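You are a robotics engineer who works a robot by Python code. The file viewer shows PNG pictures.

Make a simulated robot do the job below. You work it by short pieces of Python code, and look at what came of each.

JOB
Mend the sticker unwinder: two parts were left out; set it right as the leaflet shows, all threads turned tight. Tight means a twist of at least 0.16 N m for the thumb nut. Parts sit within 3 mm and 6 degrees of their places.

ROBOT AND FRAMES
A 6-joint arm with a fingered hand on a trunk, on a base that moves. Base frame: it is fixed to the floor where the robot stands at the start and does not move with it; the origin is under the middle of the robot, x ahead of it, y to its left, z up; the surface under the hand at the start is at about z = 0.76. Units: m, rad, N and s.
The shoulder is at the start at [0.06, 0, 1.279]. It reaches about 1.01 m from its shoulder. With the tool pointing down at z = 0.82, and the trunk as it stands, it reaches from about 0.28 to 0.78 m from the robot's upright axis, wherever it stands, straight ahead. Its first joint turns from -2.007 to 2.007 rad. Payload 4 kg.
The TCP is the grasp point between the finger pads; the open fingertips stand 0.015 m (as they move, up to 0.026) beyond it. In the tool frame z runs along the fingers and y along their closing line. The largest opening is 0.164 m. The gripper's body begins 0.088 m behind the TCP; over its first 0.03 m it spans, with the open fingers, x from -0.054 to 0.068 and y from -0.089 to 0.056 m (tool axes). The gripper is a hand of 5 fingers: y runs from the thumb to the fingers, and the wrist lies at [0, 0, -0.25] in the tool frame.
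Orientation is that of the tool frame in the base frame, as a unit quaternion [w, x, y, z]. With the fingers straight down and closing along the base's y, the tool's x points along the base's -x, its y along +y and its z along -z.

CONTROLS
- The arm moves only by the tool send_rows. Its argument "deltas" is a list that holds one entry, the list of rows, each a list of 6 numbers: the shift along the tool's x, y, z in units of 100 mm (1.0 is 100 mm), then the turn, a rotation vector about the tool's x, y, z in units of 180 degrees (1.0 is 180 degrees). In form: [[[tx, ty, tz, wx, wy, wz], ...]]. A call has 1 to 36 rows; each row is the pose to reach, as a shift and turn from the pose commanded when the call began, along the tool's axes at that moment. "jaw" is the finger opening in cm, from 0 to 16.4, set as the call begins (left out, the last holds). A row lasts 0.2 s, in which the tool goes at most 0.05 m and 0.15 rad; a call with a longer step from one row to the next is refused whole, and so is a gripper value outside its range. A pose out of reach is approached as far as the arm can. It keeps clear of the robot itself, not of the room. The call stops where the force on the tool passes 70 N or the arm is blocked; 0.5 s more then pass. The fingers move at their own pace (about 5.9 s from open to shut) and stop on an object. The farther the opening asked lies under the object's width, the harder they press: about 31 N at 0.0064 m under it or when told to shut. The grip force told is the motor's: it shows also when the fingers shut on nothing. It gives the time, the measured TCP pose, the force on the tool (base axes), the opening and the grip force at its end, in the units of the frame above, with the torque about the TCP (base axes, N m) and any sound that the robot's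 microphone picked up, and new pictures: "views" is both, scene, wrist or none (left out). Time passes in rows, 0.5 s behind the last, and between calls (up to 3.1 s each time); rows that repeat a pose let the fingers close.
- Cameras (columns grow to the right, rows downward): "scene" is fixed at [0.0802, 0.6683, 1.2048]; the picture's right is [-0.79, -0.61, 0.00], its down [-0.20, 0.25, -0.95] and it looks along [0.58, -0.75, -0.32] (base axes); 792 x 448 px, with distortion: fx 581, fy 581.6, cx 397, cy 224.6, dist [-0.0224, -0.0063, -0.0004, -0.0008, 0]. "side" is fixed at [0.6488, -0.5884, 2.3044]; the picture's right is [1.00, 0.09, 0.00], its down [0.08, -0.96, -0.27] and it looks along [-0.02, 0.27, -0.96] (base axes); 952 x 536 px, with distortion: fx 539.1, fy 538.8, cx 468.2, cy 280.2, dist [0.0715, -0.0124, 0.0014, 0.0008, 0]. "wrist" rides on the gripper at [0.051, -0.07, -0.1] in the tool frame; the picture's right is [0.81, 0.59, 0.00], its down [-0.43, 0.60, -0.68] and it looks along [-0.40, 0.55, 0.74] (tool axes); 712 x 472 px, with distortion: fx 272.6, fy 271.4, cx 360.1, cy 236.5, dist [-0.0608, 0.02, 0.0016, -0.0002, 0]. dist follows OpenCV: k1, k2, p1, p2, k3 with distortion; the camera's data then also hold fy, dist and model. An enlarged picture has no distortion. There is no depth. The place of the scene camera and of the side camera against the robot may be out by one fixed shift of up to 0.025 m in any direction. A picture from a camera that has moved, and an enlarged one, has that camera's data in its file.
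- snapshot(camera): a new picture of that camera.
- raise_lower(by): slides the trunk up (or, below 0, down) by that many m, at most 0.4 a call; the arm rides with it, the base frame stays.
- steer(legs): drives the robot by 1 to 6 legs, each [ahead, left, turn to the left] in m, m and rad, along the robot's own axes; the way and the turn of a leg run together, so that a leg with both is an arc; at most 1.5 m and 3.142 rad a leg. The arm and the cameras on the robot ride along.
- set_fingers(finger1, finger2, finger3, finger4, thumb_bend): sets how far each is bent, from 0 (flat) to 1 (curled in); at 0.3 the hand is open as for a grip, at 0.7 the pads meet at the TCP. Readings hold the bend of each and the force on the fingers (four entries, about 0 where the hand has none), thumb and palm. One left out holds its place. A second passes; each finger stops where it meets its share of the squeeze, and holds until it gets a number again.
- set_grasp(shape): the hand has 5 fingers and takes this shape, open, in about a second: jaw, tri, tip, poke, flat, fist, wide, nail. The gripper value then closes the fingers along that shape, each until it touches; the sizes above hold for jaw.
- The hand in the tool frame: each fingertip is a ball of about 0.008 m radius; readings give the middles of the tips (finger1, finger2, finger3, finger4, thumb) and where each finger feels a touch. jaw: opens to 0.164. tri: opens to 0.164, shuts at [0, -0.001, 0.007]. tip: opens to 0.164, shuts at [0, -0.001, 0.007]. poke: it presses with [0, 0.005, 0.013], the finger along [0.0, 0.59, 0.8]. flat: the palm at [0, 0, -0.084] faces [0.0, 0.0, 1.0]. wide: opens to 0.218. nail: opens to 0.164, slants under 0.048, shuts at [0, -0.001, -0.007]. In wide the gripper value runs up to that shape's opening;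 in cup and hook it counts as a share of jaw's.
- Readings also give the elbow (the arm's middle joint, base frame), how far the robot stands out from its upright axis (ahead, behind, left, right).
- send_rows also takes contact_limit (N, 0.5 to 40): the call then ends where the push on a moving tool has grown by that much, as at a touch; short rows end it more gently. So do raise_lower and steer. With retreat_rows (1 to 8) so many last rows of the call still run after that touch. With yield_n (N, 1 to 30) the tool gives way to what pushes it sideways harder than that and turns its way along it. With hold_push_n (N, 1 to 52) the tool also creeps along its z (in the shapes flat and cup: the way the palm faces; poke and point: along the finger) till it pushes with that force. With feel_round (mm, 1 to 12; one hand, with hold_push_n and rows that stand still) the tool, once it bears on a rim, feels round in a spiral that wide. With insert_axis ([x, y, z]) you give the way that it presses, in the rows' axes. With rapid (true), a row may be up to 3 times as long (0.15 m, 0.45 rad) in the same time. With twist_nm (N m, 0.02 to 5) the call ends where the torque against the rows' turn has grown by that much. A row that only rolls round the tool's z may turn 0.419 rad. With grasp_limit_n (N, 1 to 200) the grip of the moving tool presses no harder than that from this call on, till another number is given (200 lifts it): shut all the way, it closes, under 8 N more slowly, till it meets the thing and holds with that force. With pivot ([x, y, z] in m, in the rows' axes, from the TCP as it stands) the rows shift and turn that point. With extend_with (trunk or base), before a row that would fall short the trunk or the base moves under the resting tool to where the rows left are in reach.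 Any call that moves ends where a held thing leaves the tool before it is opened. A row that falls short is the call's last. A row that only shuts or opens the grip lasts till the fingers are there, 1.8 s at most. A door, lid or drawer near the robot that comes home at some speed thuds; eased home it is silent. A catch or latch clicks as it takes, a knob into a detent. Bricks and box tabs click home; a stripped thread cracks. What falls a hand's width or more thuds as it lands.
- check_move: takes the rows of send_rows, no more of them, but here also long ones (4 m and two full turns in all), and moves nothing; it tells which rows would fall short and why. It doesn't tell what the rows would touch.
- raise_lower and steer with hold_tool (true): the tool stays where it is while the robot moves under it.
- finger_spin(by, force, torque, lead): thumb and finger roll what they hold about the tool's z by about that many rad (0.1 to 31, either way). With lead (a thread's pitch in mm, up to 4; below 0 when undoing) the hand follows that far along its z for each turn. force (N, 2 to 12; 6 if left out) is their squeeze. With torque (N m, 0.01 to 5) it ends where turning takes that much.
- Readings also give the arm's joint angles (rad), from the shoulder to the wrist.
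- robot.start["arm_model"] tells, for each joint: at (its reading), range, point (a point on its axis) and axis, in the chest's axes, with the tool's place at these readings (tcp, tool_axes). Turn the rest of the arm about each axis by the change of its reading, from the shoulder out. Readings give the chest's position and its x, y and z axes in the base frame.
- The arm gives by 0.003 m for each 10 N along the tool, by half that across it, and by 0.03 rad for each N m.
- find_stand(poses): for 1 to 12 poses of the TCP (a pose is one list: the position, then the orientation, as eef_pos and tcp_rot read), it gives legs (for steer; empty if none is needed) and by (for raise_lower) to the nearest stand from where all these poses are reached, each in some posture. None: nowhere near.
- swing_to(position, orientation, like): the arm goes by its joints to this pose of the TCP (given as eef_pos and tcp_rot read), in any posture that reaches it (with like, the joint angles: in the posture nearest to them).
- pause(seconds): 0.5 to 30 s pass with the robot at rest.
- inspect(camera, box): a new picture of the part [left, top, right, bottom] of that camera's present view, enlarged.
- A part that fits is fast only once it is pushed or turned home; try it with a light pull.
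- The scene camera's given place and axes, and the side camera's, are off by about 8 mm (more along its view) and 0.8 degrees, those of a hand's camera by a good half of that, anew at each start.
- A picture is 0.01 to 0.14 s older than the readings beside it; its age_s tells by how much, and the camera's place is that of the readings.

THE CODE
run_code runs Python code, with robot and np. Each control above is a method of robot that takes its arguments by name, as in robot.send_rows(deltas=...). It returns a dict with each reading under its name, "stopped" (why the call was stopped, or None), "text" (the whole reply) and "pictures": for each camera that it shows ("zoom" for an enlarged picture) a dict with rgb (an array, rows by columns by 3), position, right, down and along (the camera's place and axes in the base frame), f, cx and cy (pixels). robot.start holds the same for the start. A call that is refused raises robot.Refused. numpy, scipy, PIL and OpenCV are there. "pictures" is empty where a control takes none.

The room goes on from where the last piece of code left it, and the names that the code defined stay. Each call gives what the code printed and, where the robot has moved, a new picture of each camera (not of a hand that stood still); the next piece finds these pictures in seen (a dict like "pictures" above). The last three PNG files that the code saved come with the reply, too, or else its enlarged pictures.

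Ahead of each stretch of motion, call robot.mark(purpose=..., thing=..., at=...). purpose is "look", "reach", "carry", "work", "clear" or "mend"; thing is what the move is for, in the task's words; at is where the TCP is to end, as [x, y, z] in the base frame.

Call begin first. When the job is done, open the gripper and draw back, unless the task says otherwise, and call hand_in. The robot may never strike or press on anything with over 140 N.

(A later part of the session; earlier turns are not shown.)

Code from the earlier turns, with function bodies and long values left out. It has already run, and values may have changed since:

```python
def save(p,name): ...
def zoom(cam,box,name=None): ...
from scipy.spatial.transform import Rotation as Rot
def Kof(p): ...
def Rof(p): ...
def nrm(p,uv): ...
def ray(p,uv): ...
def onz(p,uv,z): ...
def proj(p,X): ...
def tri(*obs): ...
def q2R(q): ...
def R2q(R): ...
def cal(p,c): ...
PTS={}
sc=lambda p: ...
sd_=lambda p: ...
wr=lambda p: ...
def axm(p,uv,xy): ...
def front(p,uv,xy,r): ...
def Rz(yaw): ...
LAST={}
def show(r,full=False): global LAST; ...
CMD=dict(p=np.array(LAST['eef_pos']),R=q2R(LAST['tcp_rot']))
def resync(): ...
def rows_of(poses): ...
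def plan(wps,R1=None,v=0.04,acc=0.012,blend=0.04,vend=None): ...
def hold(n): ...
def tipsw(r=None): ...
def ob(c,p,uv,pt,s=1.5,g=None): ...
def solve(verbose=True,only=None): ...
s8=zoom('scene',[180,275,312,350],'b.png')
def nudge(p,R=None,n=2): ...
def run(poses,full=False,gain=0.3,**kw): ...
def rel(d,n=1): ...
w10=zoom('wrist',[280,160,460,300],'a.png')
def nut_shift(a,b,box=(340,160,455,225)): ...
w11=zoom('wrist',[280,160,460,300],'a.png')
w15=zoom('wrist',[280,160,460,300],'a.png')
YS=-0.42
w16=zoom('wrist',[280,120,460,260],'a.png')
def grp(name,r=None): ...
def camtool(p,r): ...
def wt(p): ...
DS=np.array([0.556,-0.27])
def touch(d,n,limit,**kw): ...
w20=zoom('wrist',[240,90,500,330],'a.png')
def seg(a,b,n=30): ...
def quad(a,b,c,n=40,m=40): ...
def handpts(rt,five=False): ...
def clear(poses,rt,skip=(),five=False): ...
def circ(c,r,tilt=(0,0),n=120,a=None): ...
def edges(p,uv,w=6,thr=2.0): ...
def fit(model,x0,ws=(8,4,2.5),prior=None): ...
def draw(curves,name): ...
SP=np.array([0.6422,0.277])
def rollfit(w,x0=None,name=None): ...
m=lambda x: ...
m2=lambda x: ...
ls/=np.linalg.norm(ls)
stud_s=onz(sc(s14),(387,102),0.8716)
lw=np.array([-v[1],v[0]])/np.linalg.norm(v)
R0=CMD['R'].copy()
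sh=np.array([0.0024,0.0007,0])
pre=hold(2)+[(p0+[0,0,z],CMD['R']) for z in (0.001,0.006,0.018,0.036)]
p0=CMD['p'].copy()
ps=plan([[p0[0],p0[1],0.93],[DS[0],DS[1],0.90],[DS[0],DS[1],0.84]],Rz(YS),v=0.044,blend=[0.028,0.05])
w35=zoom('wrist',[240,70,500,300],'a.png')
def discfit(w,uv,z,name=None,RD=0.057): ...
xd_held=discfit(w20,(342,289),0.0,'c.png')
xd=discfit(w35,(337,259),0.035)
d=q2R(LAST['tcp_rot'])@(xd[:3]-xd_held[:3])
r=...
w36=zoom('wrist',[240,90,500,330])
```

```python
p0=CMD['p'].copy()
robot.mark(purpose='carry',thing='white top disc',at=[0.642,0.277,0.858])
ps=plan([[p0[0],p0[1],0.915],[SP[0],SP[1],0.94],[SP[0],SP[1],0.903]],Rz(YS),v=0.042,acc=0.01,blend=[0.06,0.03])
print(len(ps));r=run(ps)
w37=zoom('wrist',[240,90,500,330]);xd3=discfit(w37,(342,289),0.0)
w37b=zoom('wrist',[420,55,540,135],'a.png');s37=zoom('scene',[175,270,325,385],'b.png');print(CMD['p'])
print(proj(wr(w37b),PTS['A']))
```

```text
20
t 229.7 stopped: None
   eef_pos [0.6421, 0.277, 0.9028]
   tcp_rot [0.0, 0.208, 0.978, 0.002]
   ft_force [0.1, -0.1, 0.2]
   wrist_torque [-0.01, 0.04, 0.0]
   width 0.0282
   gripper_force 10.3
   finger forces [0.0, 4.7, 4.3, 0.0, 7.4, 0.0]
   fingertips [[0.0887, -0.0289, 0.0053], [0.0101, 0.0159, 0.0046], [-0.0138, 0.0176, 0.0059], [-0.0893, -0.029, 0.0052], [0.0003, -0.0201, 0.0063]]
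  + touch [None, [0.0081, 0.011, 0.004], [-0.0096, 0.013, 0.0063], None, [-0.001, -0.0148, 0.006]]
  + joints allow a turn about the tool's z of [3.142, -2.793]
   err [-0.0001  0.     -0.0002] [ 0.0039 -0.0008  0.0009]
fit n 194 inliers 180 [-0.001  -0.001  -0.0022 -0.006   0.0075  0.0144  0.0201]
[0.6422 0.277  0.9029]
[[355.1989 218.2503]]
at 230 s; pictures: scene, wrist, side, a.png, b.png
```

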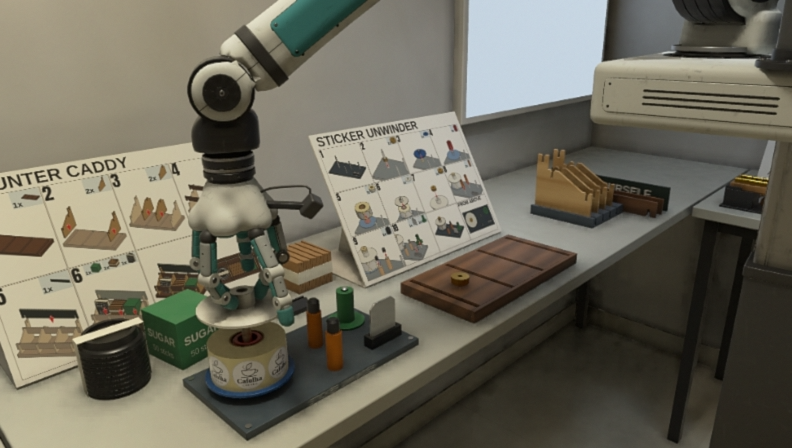

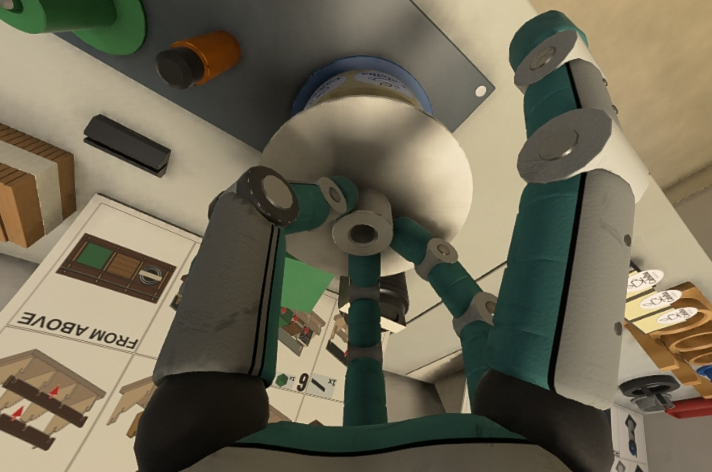

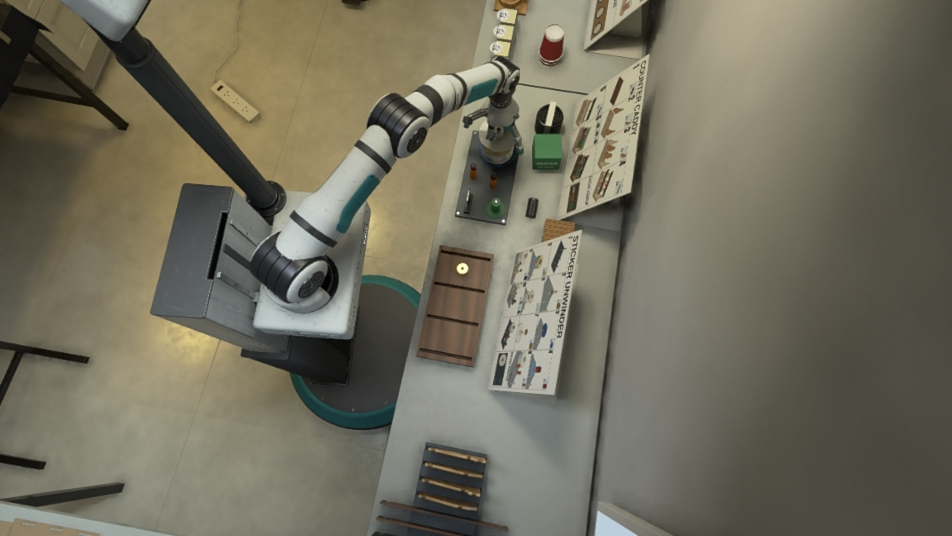

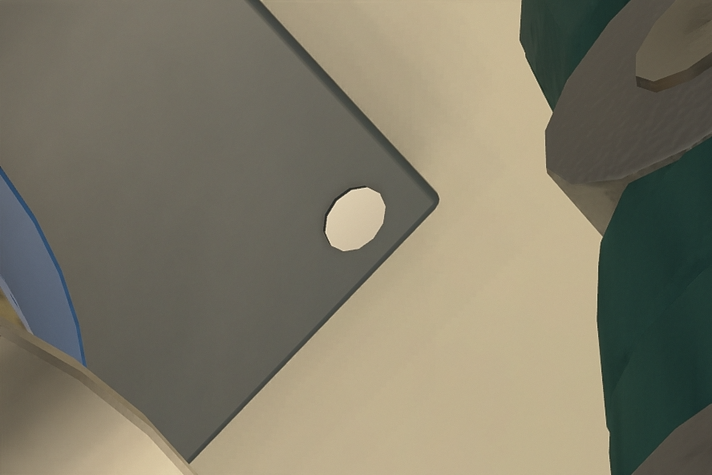

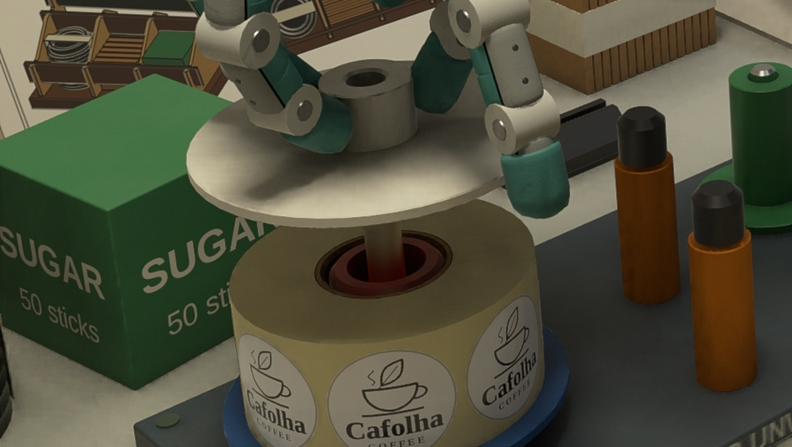

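```python
b=onz(sc(s37),(365.5,78),0.905);lat=(b[:2]-stud_s[:2])@ls
Rt=q2R(LAST['tcp_rot']);bw=np.array(LAST['eef_pos'])+Rt@xd3[:3];latw=(bw[:2]-PTS['stud'][:2])@lw
e=np.linalg.solve(np.array([ls,lw]),[lat,latw]);print(b,lat,bw,latw,e)
assert np.linalg.norm(e)<0.003
p0=CMD['p'].copy();R0=CMD['R'].copy();sh=-0.8*np.r_[e,0]
ps=[(p0+sh*min(1,(i+1)/2)+[0,0,-0.051*(i+1)/14],R0) for i in range(14)]
r=run(ps,contact_limit=4)
if r['stopped']: CMD['p']=p0+sh;CMD['p'][2]=r['eef_pos'][2];CMD['R']=R0
w38=zoom('wrist',[240,90,500,330],'a.png');s38=zoom('scene',[175,290,325,405],'b.png');print(CMD['p'])
```

```text
[0.6381 0.2799 0.905 ] 8.311189052588722e-07 [0.6426 0.2756 0.905 ] -0.0012779824265140005 [ 0.0012 -0.0008]
t 233.1 stopped: stopped in row 14: the force on the tool changed by as much as was asked; the commanded pose now lies on the row's line, as far along as the tool got
   eef_pos [0.6399, 0.2776, 0.8573]
   tcp_rot [0.0, 0.208, 0.978, 0.002]
   ft_force [2.6, -0.9, -0.5]
   wrist_torque [-0.04, -0.04, 0.01]
   width 0.0288
   gripper_force 10.0
   finger forces [0.0, 5.1, 4.9, 0.0, 8.4, 0.0]
   fingertips [[0.0887, -0.0289, 0.0053], [0.0101, 0.0159, 0.0046], [-0.0138, 0.0176, 0.0059], [-0.0893, -0.029, 0.0052], [0.0003, -0.0201, 0.0063]]
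  + touch [None, [0.0077, 0.0108, 0.005], [-0.0097, 0.0115, 0.0059], None, [0.0007, -0.0153, 0.0054]]
  + joints allow a turn about the tool's z of [3.142, -2.793]
  + stopped in row 14 the force on the tool changed by as much as was asked; the commanded pose now lies on the row's line, as far along as the tool got
[0.6412 0.2776 0.8573]
at 233 s; pictures: scene, wrist, side, a.png, b.png
```

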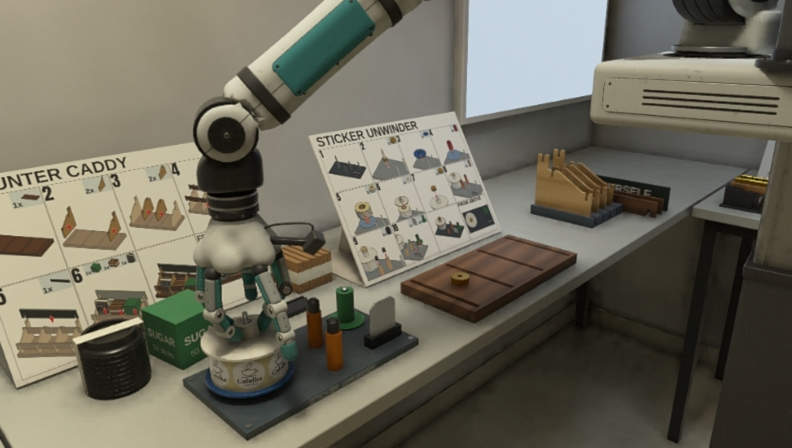

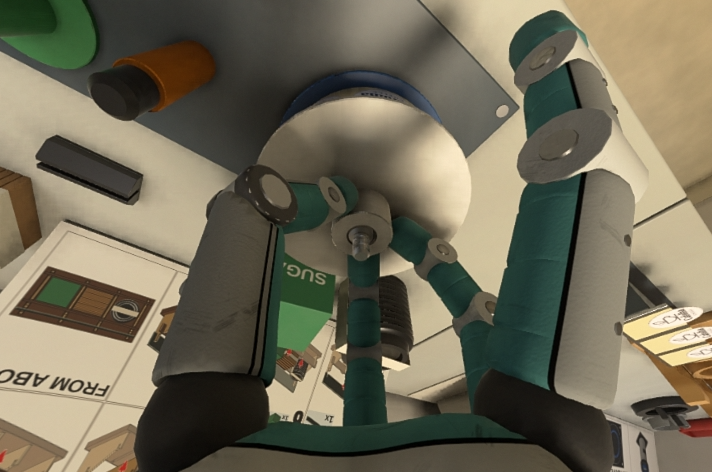

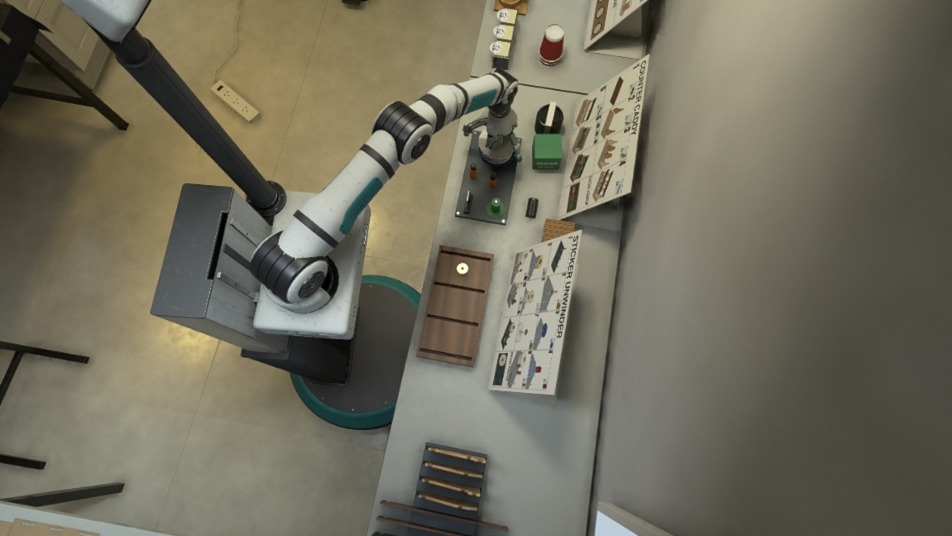

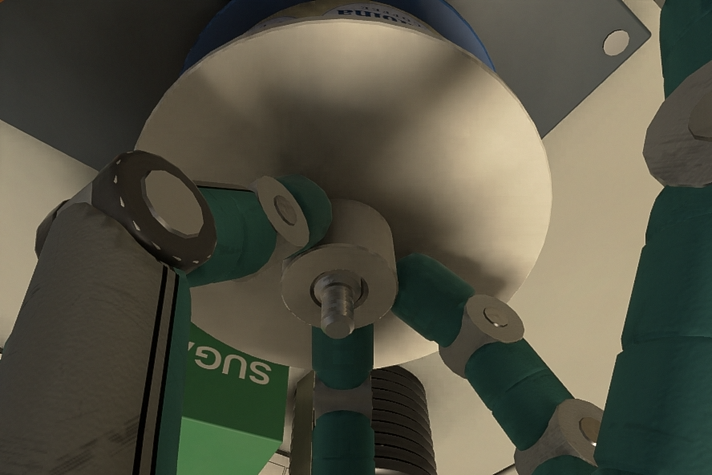

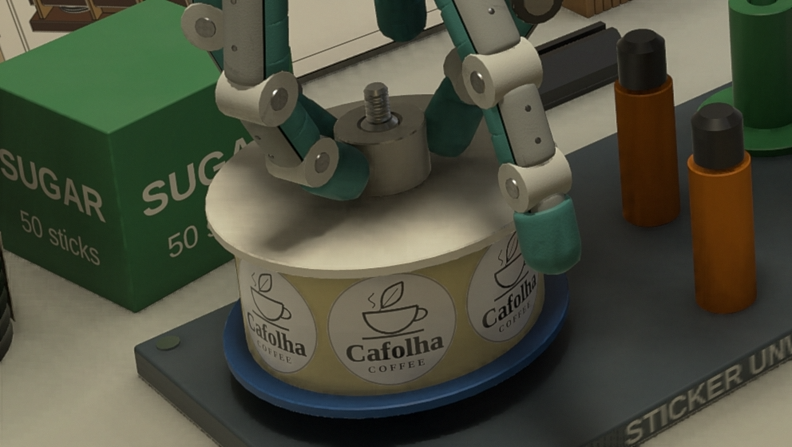

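```python
p0=CMD['p'].copy()
pre=hold(2)+[(p0+[0,0,z],CMD['R']) for z in (0.001,0.006,0.018,0.034)]
robot.mark(purpose='clear',thing='white top disc',at=[0.641,0.278,0.891])
r=run(pre,jaw=4.6)
p0=CMD['p'].copy();NB=PTS['nutB'];print(NB)
robot.mark(purpose='reach',thing='thumb nut',at=[float(NB[0]),float(NB[1]),0.801])
ps=plan([[p0[0],p0[1],0.925],[NB[0],NB[1],0.89],[NB[0],NB[1],0.828]],Rz(YS),v=0.044,blend=[0.02,0.045])
r=run(ps)
w39=zoom('wrist',[280,120,460,260],'a.png');s39=zoom('scene',[175,290,325,405],'b.png');s39b=zoom('scene',[400,235,532,310],'c.png');print(CMD['p'],proj(wr(w39),NB))
```

```text
t 235.8 stopped: None
   eef_pos [0.6409, 0.2775, 0.8927]
   tcp_rot [0.0, 0.208, 0.978, 0.002]
   ft_force [0.0, -1.0, -0.4]
   wrist_torque [0.03, -0.01, -0.02]
   width 0.0464
   gripper_force 0.0
   finger forces [0.0, 0.0, 0.1, 0.0, 0.0, 0.0]
   fingertips [[0.1126, -0.0365, -0.0083], [0.0177, 0.0252, 0.0076], [-0.0181, 0.0248, 0.0058], [-0.1101, -0.0355, -0.0085], [-0.0006, -0.0307, 0.0057]]
  + joints allow a turn about the tool's z of [3.142, -2.793]
   err [-0.0003 -0.0001  0.0014] [ 0.0027 -0.0006  0.0006]
[ 0.569  -0.1239  0.7995]
t 239.0 stopped: None
   eef_pos [0.5668, -0.1253, 0.8296]
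   tcp_rot [-0.001, 0.208, 0.978, 0.002]
   ft_force [-0.4, 0.8, -0.4]
   wrist_torque [0.0, 0.02, -0.01]
   width 0.0464
   gripper_force 0.1
   finger forces [0.1, 0.0, 0.1, 0.1, 0.1, 0.0]
   fingertips [[0.1114, -0.0362, -0.0093], [0.0177, 0.0252, 0.0076], [-0.0181, 0.0248, 0.0058], [-0.1106, -0.0359, -0.0096], [-0.0006, -0.0307, 0.0057]]
  + joints allow a turn about the tool's z of [3.665, -2.443]
   err [-0.0022 -0.0014  0.0016] [0.0043 0.0011 0.0009]
[ 0.5684 -0.1243  0.8285] [[329.5287 271.9387]]
at 239 s; pictures: scene, wrist, side, a.png, b.png, c.png
```

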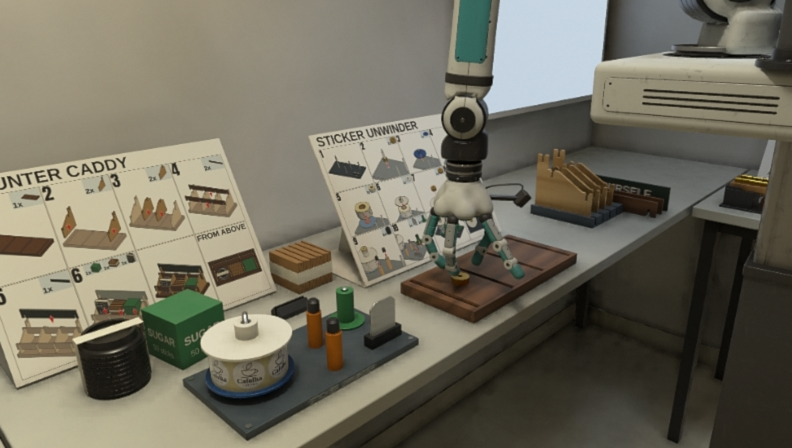

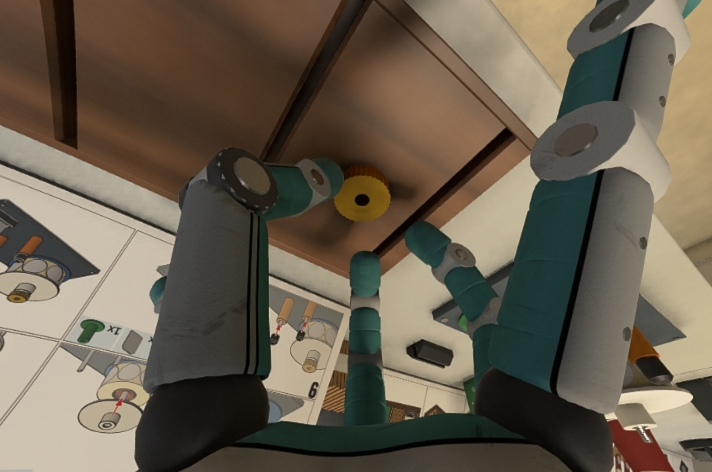

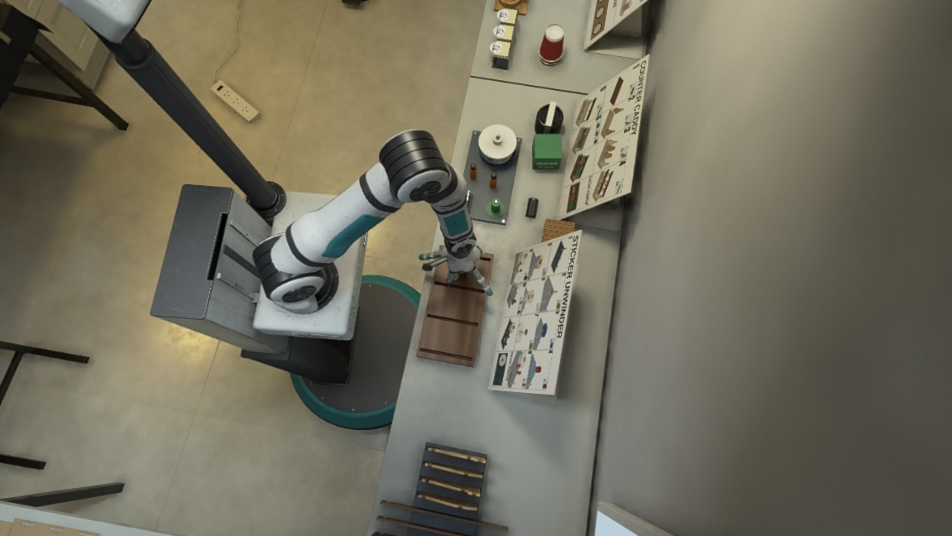

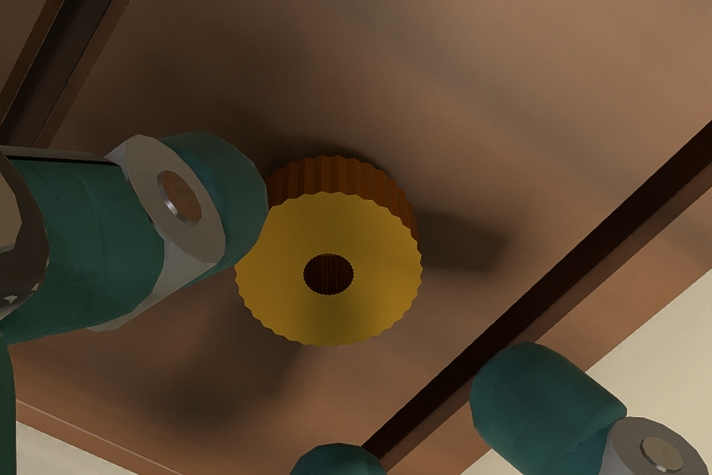

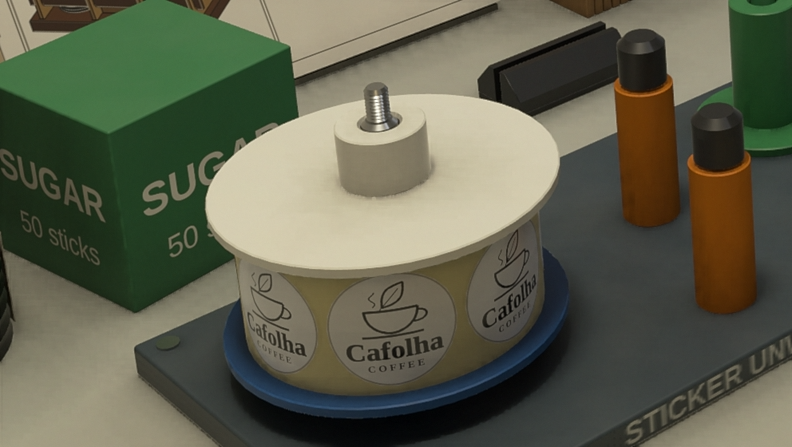

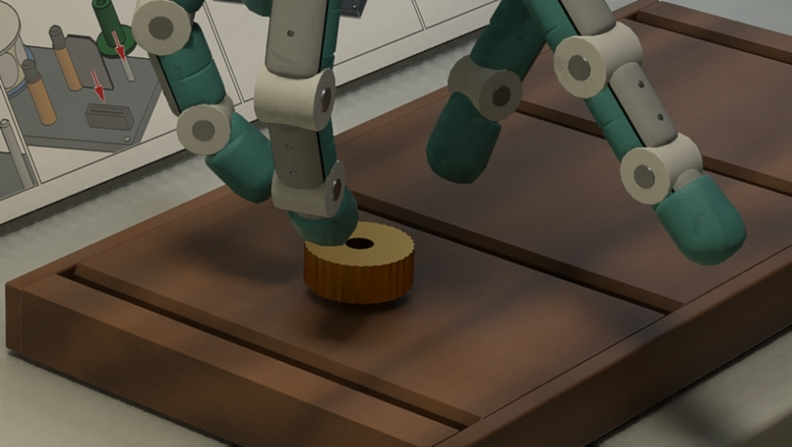

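```python
def nutfit(w,uv,z,name=None,tilt=True):
    pt=wt(w)
    m=lambda x:[(pt,circ(x[:3],0.0158,x[3:5],n=360)),(pt,circ(x[:3],0.0042,x[3:5],n=60))]
    x=fit(m,[*onz(pt,uv,z),0,0],ws=(12,12,10),prior=[.01,.01,.01]+([.1,.1] if tilt else [1e-4,1e-4]))
    if name: draw(m(x),name)
    return x
xa=nutfit(w11,(339,246),0.001,tilt=False);xb=nutfit(w15,(334,247),0.001,tilt=False);xb2=nutfit(w10,(335,251),0.0,tilt=False);xc=nutfit(w16,(333,263),0.029,tilt=False)
xn=nutfit(w39,(328.5,274.5),0.029,'c.png',tilt=False)
d=q2R(LAST['tcp_rot'])@(xn[:3]-np.array([-0.0005,-0.0003,0.0018]));print('move',d)
```

```text
fit n 420 inliers 276 [ 0.001  -0.0016 -0.0019  0.     -0.    ]
fit n 425 inliers 289 [ 0.0002 -0.0018 -0.0016 -0.      0.    ]
fit n 420 inliers 285 [ 0.     -0.0011 -0.002  -0.      0.    ]
fit n 425 inliers 336 [ 0.001  -0.0028  0.0268  0.     -0.    ]
fit n 403 inliers 334 [-0.0018 -0.0003  0.0288  0.     -0.    ]
move [ 0.0011 -0.0004 -0.027 ]
at 239 s; pictures: c.png
```

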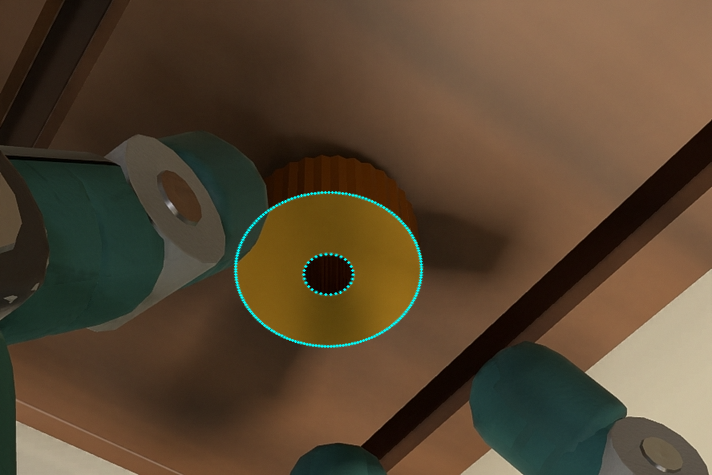

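```python
d=q2R(LAST['tcp_rot'])@np.array([-0.0018,0.0009,0.0285])
Rn=Rot.from_rotvec([-0.0035,-0.001,0]).as_matrix()@CMD['R']
r=run(plan([CMD['p']+d],Rn,v=0.012,acc=0.005),jaw=4.2)
if not r['stopped']: r=run(hold(6),jaw=2.2,grasp_limit_n=9)
w40=zoom('wrist',[280,160,460,300]);xh=nutfit(w40,(335,243),0.0,'a.png');s40=zoom('scene',[400,235,532,310],'b.png')
```

```text
t 240.3 stopped: None
   eef_pos [0.5704, -0.1243, 0.8014]
   tcp_rot [0.003, 0.208, 0.978, -0.002]
   ft_force [0.2, 0.6, -0.3]
   wrist_torque [-0.01, -0.02, -0.03]
   width 0.0418
   gripper_force 0.1
   finger forces [0.1, 0.0, 0.0, 0.1, 0.0, 0.0]
   fingertips [[0.1094, -0.0359, -0.0078], [0.0158, 0.0232, 0.0072], [-0.0171, 0.0242, 0.0062], [-0.1106, -0.0359, -0.0096], [-0.0003, -0.0291, 0.0076]]
  + joints allow a turn about the tool's z of [3.665, -2.618]
   err [ 0.     -0.0002  0.0014] [-0.003  -0.0044  0.0006]
t 242.2 stopped: None
   eef_pos [0.5704, -0.1242, 0.8014]
   tcp_rot [0.003, 0.208, 0.978, -0.002]
   ft_force [-0.3, 0.3, 0.5]
   wrist_torque [0.0, 0.01, 0.0]
   width 0.0296
   gripper_force 6.1
   finger forces [0.0, 3.5, 3.0, 0.0, 5.2, 0.0]
   fingertips [[0.0969, -0.0325, 0.0021], [0.0137, 0.018, 0.0073], [-0.0121, 0.0183, 0.0057], [-0.0969, -0.0321, 0.0021], [-0.0002, -0.0222, 0.0059]]
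  + mean force [-0.23, -0.01, -0.14]
  + touch [None, [0.0084, 0.0129, 0.0061], [-0.008, 0.0133, 0.0055], None, [0.0013, -0.0156, 0.0052]]
  + joints allow a turn about the tool's z of [3.665, -2.618]
   err [ 0.     -0.0001  0.001 ] [-0.0021 -0.0031  0.0004]
fit n 425 inliers 324 [ 0.001  -0.001   0.0005  0.0035  0.0219]
at 242 s; pictures: scene, wrist, side, a.png, b.png
```

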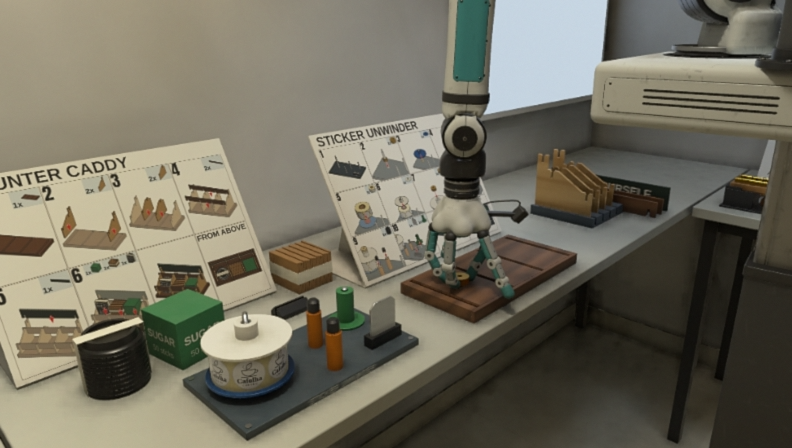

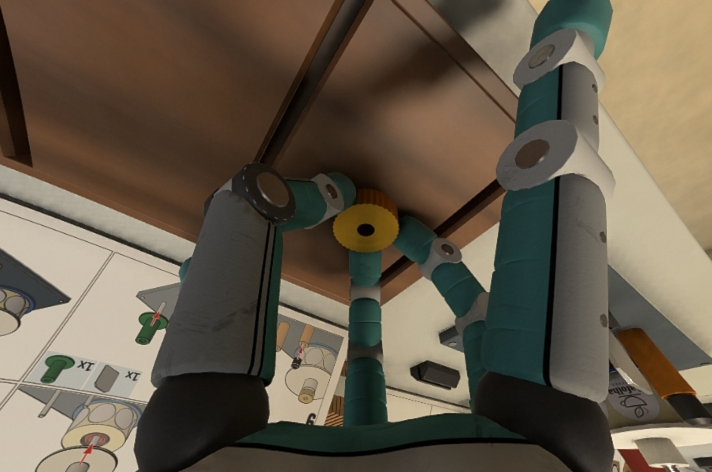

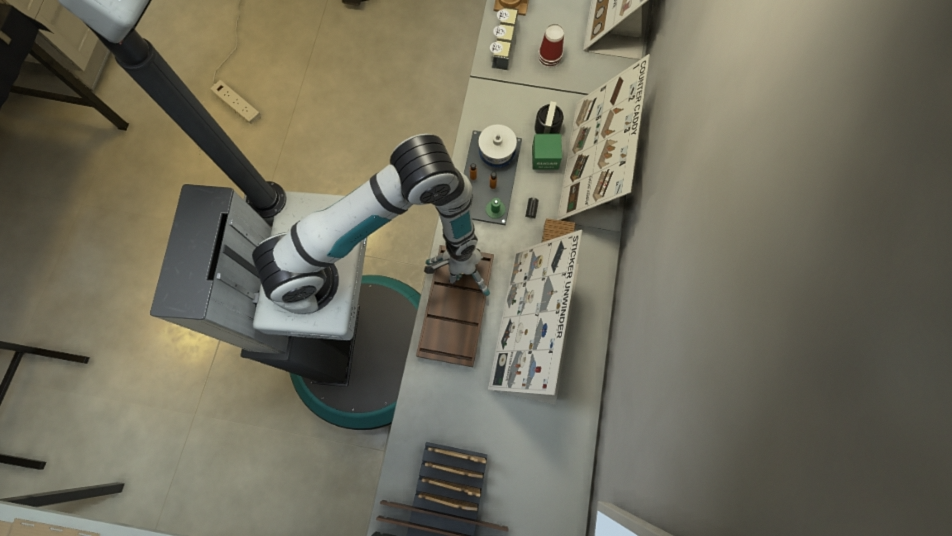

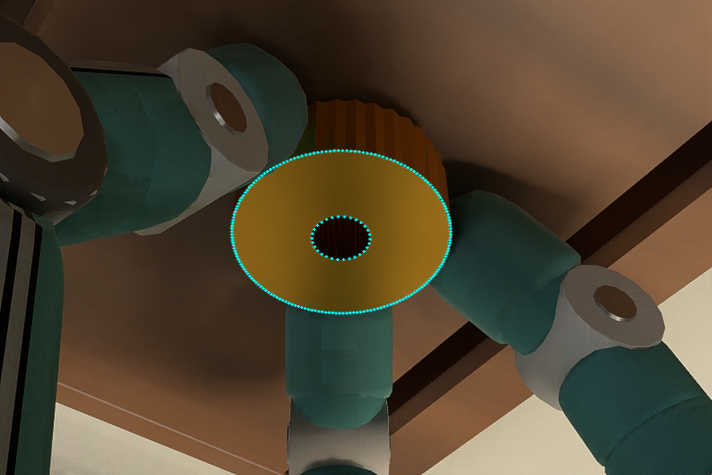

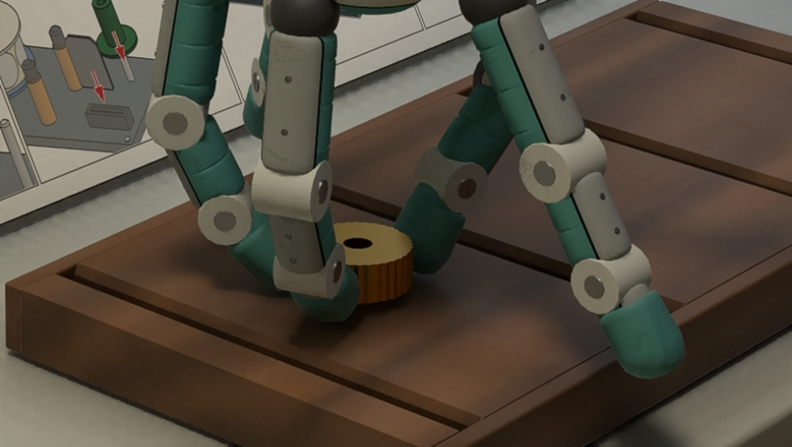

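```python
p0=CMD['p'].copy()
robot.mark(purpose='carry',thing='thumb nut',at=[0.642,0.277,0.883])
SN=SP+[0.0006,0.0001]
ps=plan([[p0[0],p0[1],0.90],[SN[0],SN[1],0.935],[SN[0],SN[1],0.897]],Rz(YS),v=0.042,acc=0.01,blend=[0.05,0.03])
print(len(ps));r=run(ps)
w41=zoom('wrist',[280,140,460,280]);xh=nutfit(w41,proj(wt(w41),xh[:3])[0],0.0,'a.png');s41=zoom('scene',[180,275,312,350],'b.png');print(CMD['p'])
w41b=zoom('wrist',[420,55,540,135],'c.png');print(proj(wr(w41b),PTS['A']))
```

```text
16
t 245.9 stopped: None
   eef_pos [0.6435, 0.2774, 0.8969]
   tcp_rot [0.001, 0.207, 0.978, -0.002]
   ft_force [0.1, 0.9, -1.3]
   wrist_torque [0.0, 0.01, 0.0]
   width 0.0288
   gripper_force 9.0
   finger forces [0.0, 4.5, 4.8, 0.1, 6.8, 0.0]
   fingertips [[0.0994, -0.0318, 0.0007], [0.0137, 0.018, 0.0073], [-0.0123, 0.0168, 0.0059], [-0.0969, -0.0321, 0.0021], [0.0, -0.0212, 0.006]]
  + touch [None, [0.0084, 0.0127, 0.0052], [-0.007, 0.0134, 0.0064], None, [0.001, -0.0163, 0.0058]]
  + joints allow a turn about the tool's z of [3.142, -2.793]
   err [ 0.0007  0.0003 -0.0001] [-0.0043 -0.0011  0.0028]
fit n 423 inliers 276 [ 0.0016 -0.0011  0.0001  0.0093 -0.    ]
[0.643  0.2772 0.897 ]
[[390.8341 220.3053]]
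at 246 s; pictures: scene, wrist, side, a.png, b.png, c.png
```

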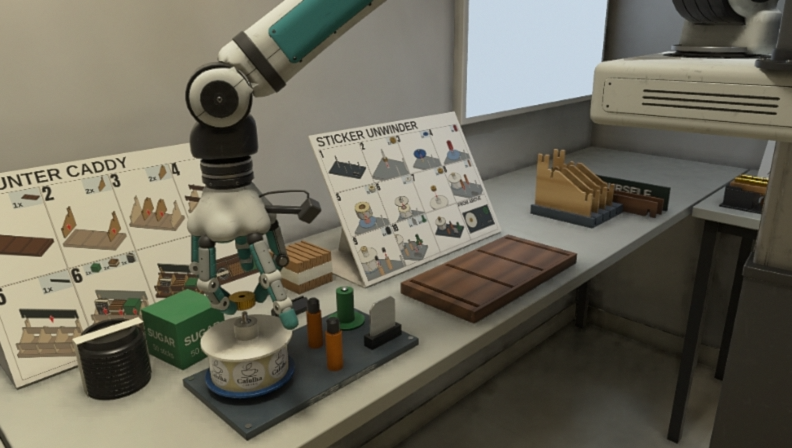

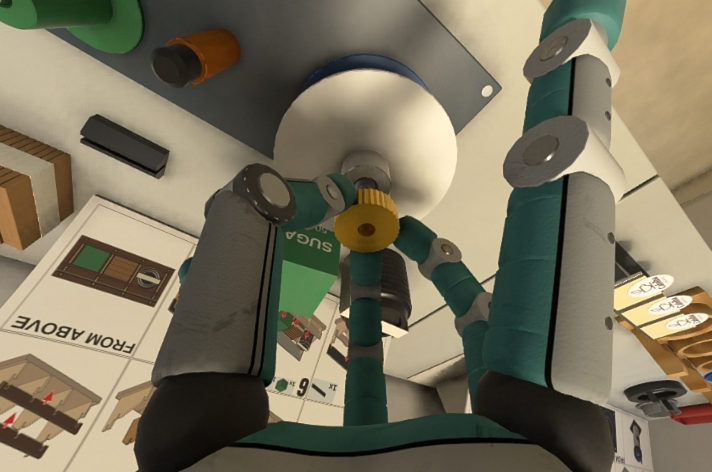

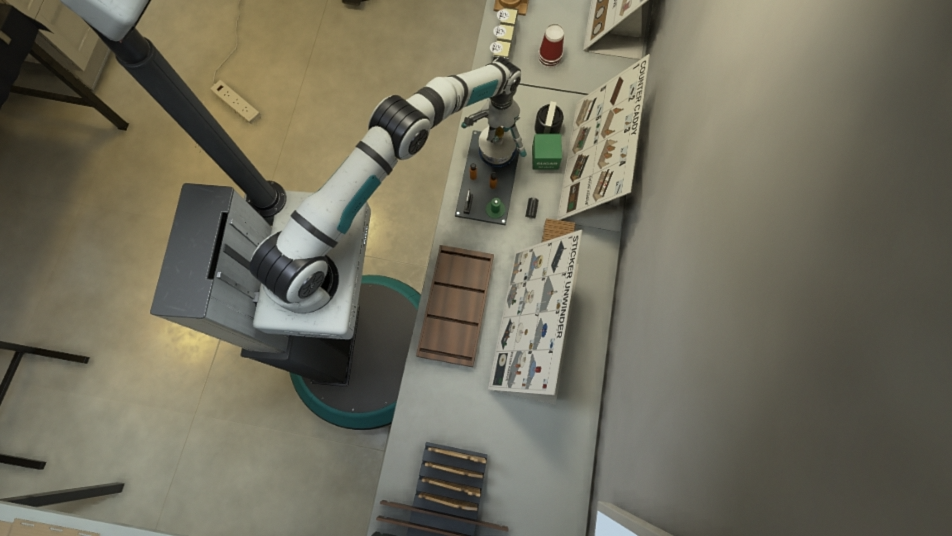

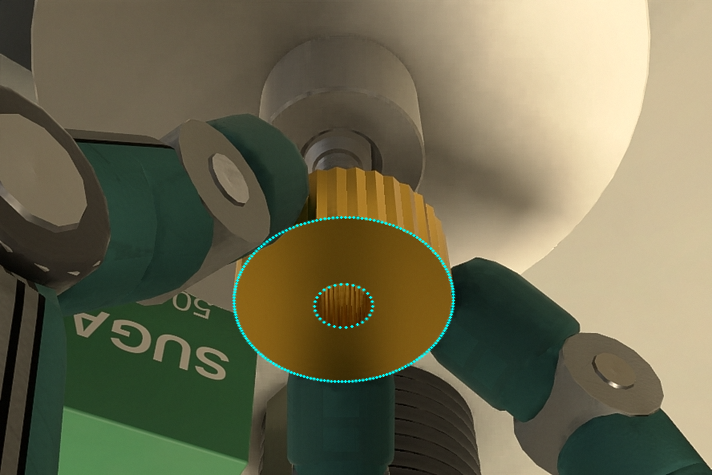

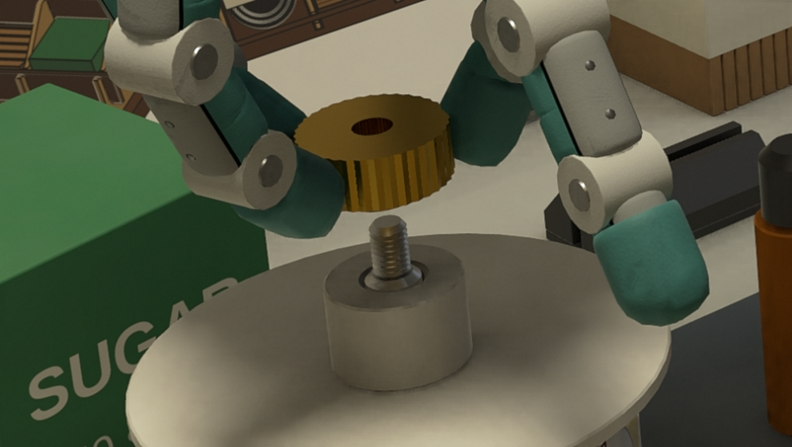

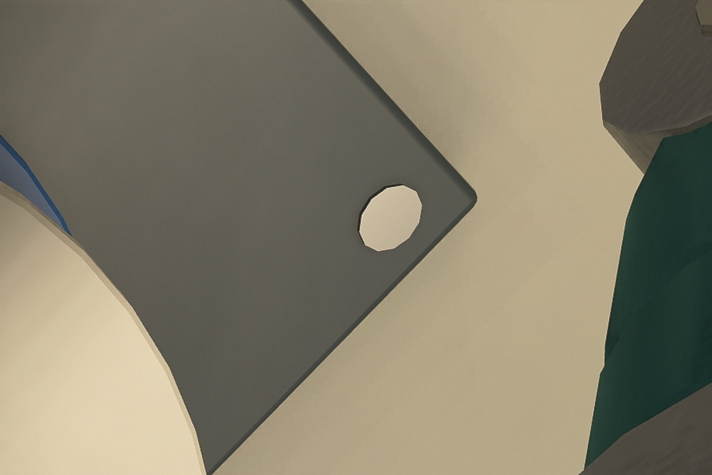

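```python
Rt=q2R(LAST['tcp_rot'])
sh_t=onz(wt(w41),(340.5,163),0.037);latw=(Rt@(xh[:3]-sh_t))[:2]@lw
lat=(onz(sc(s41),(371.5,126),0.896)-onz(sc(s8),(385,204),0.8762))[:2]@ls
e=np.linalg.solve(np.array([ls,lw]),[lat,latw]);print(sh_t,lat,latw,e)
assert np.linalg.norm(e)<0.002
p0=CMD['p'].copy();R0=CMD['R'].copy();sh=-0.85*np.r_[e,0]
ps=[(p0+sh*min(1,(i+1)/2)+[0,0,-0.020*(i+1)/12],R0) for i in range(12)]
r=run(ps,contact_limit=3)
if r['stopped']: CMD['p']=p0+sh;CMD['p'][2]=r['eef_pos'][2];CMD['R']=R0
w42=zoom('wrist',[280,160,460,300],'a.png');s42=zoom('scene',[180,275,312,350],'b.png');print(CMD['p'],nut_shift(s8,s42))
xh2=nutfit(w42,proj(wt(w42),xh[:3])[0],0.0)
```

```text
[ 0.002  -0.0016  0.037 ] 0.0010187170925259762 0.00015802977876676179 [0.0008 0.0007]
t 248.5 stopped: stopped in row 11: the force on the tool changed by as much as was asked; the commanded pose now lies on the row's line, as far along as the tool got
   eef_pos [0.6442, 0.2765, 0.8834]
   tcp_rot [0.001, 0.207, 0.978, -0.002]
   ft_force [1.7, -0.8, -0.3]
   wrist_torque [0.0, -0.03, 0.0]
   width 0.0284
   gripper_force 8.9
   finger forces [0.1, 4.4, 5.5, 0.0, 7.5, 0.0]
   fingertips [[0.0994, -0.0318, 0.0007], [0.0138, 0.0174, 0.0063], [-0.0123, 0.0168, 0.0059], [-0.0985, -0.0319, 0.0024], [-0.0005, -0.0221, 0.0066]]
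  + touch [None, [0.0092, 0.0123, 0.0058], [-0.0084, 0.0135, 0.0055], None, [0.0009, -0.0156, 0.0055]]
  + joints allow a turn about the tool's z of [3.142, -2.793]
  + stopped in row 11 the force on the tool changed by as much as was asked; the commanded pose now lies on the row's line, as far along as the tool got
[0.6423 0.2766 0.8834] (-2.0, -20.75, 0.83)
fit n 422 inliers 294 [ 0.0009 -0.0012  0.0004  0.0056 -0.001 ]
at 248 s; pictures: scene, wrist, side, a.png, b.png
```

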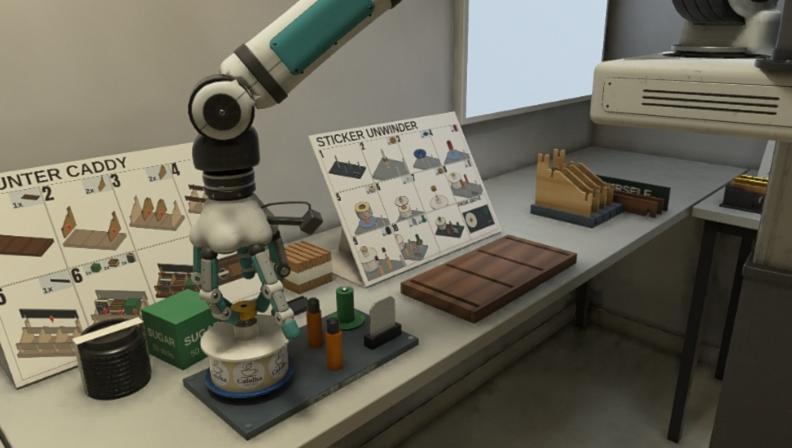

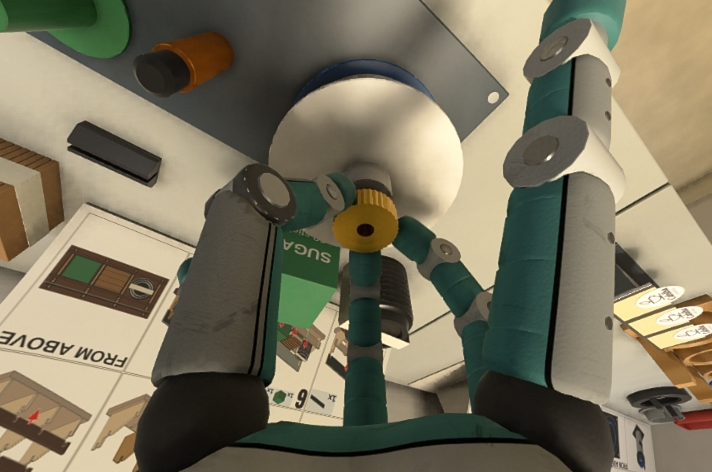

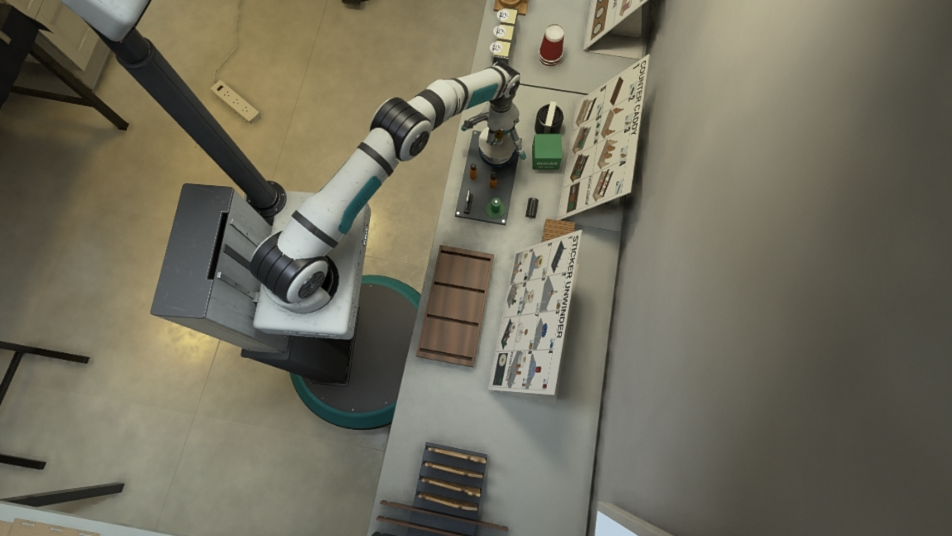

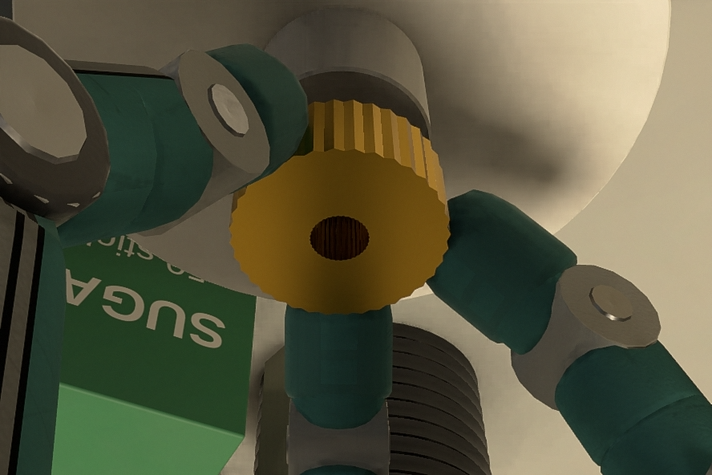

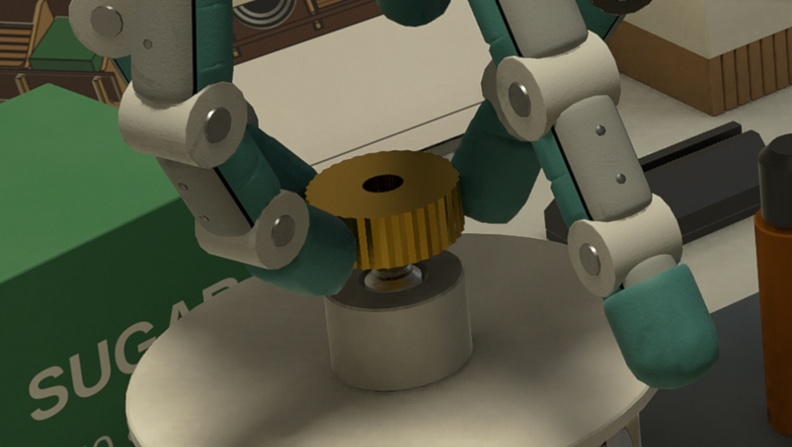

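```python
robot.mark(purpose='work',thing='thumb nut',at=[0.642,0.277,0.877])
r=show(robot.finger_spin(by=12.6,force=7,torque=0.14,lead=1.25),True)
w43=zoom('wrist',[280,160,460,300],'a.png');s43=zoom('scene',[180,275,312,350],'b.png');print(nut_shift(s8,s43))
```

```text
time_s: 292.4
eef_pos: [0.6429, 0.2773, 0.8799]
tcp_rot: [0.0, 0.23, 0.973, 0.004]
ft_force: [0.8, -0.1, -0.6]
mean force: [-0.46, -0.36, 0.64]
wrist_torque: [0.0, -0.02, 0.04]
width: 0.0391
gripper_force: 0.0
shape: tip
bend: [0.03, 0.6, 0.61, 0.0, 0.6]
finger forces: [0.1, 0.0, 0.0, 0.0, 0.0, 0.0]
fingertips: [[0.1097, -0.0359, -0.0075], [0.0175, 0.0217, 0.0068], [-0.0164, 0.0222, 0.0058], [-0.1126, -0.0365, -0.0105], [0.0004, -0.0266, 0.0059]]
joint angles: [-0.965, 1.274, 0.0, 0.946, 0.003, 0.913, -0.141]
elbow: [0.4438, -0.012, 1.3446]
trunk travel left (down, up): [-0.807, 0.183]
robot x, y, heading: [0.1847, -0.2995, -0.001]
stands out: [0.555, 0.34, 0.645, 0.311]
chest position: [0.1876, -0.2952, 1.2784]
chest axes: [[1.0, 0.0015, -0.0013], [-0.0016, 1.0, -0.0032], [0.0013, 0.0032, 1.0]]
fingers rolled: 12.601
strokes: 6
(-1.0, -10.5, 0.91)
at 292 s; pictures: scene, wrist, side, a.png, b.png
```

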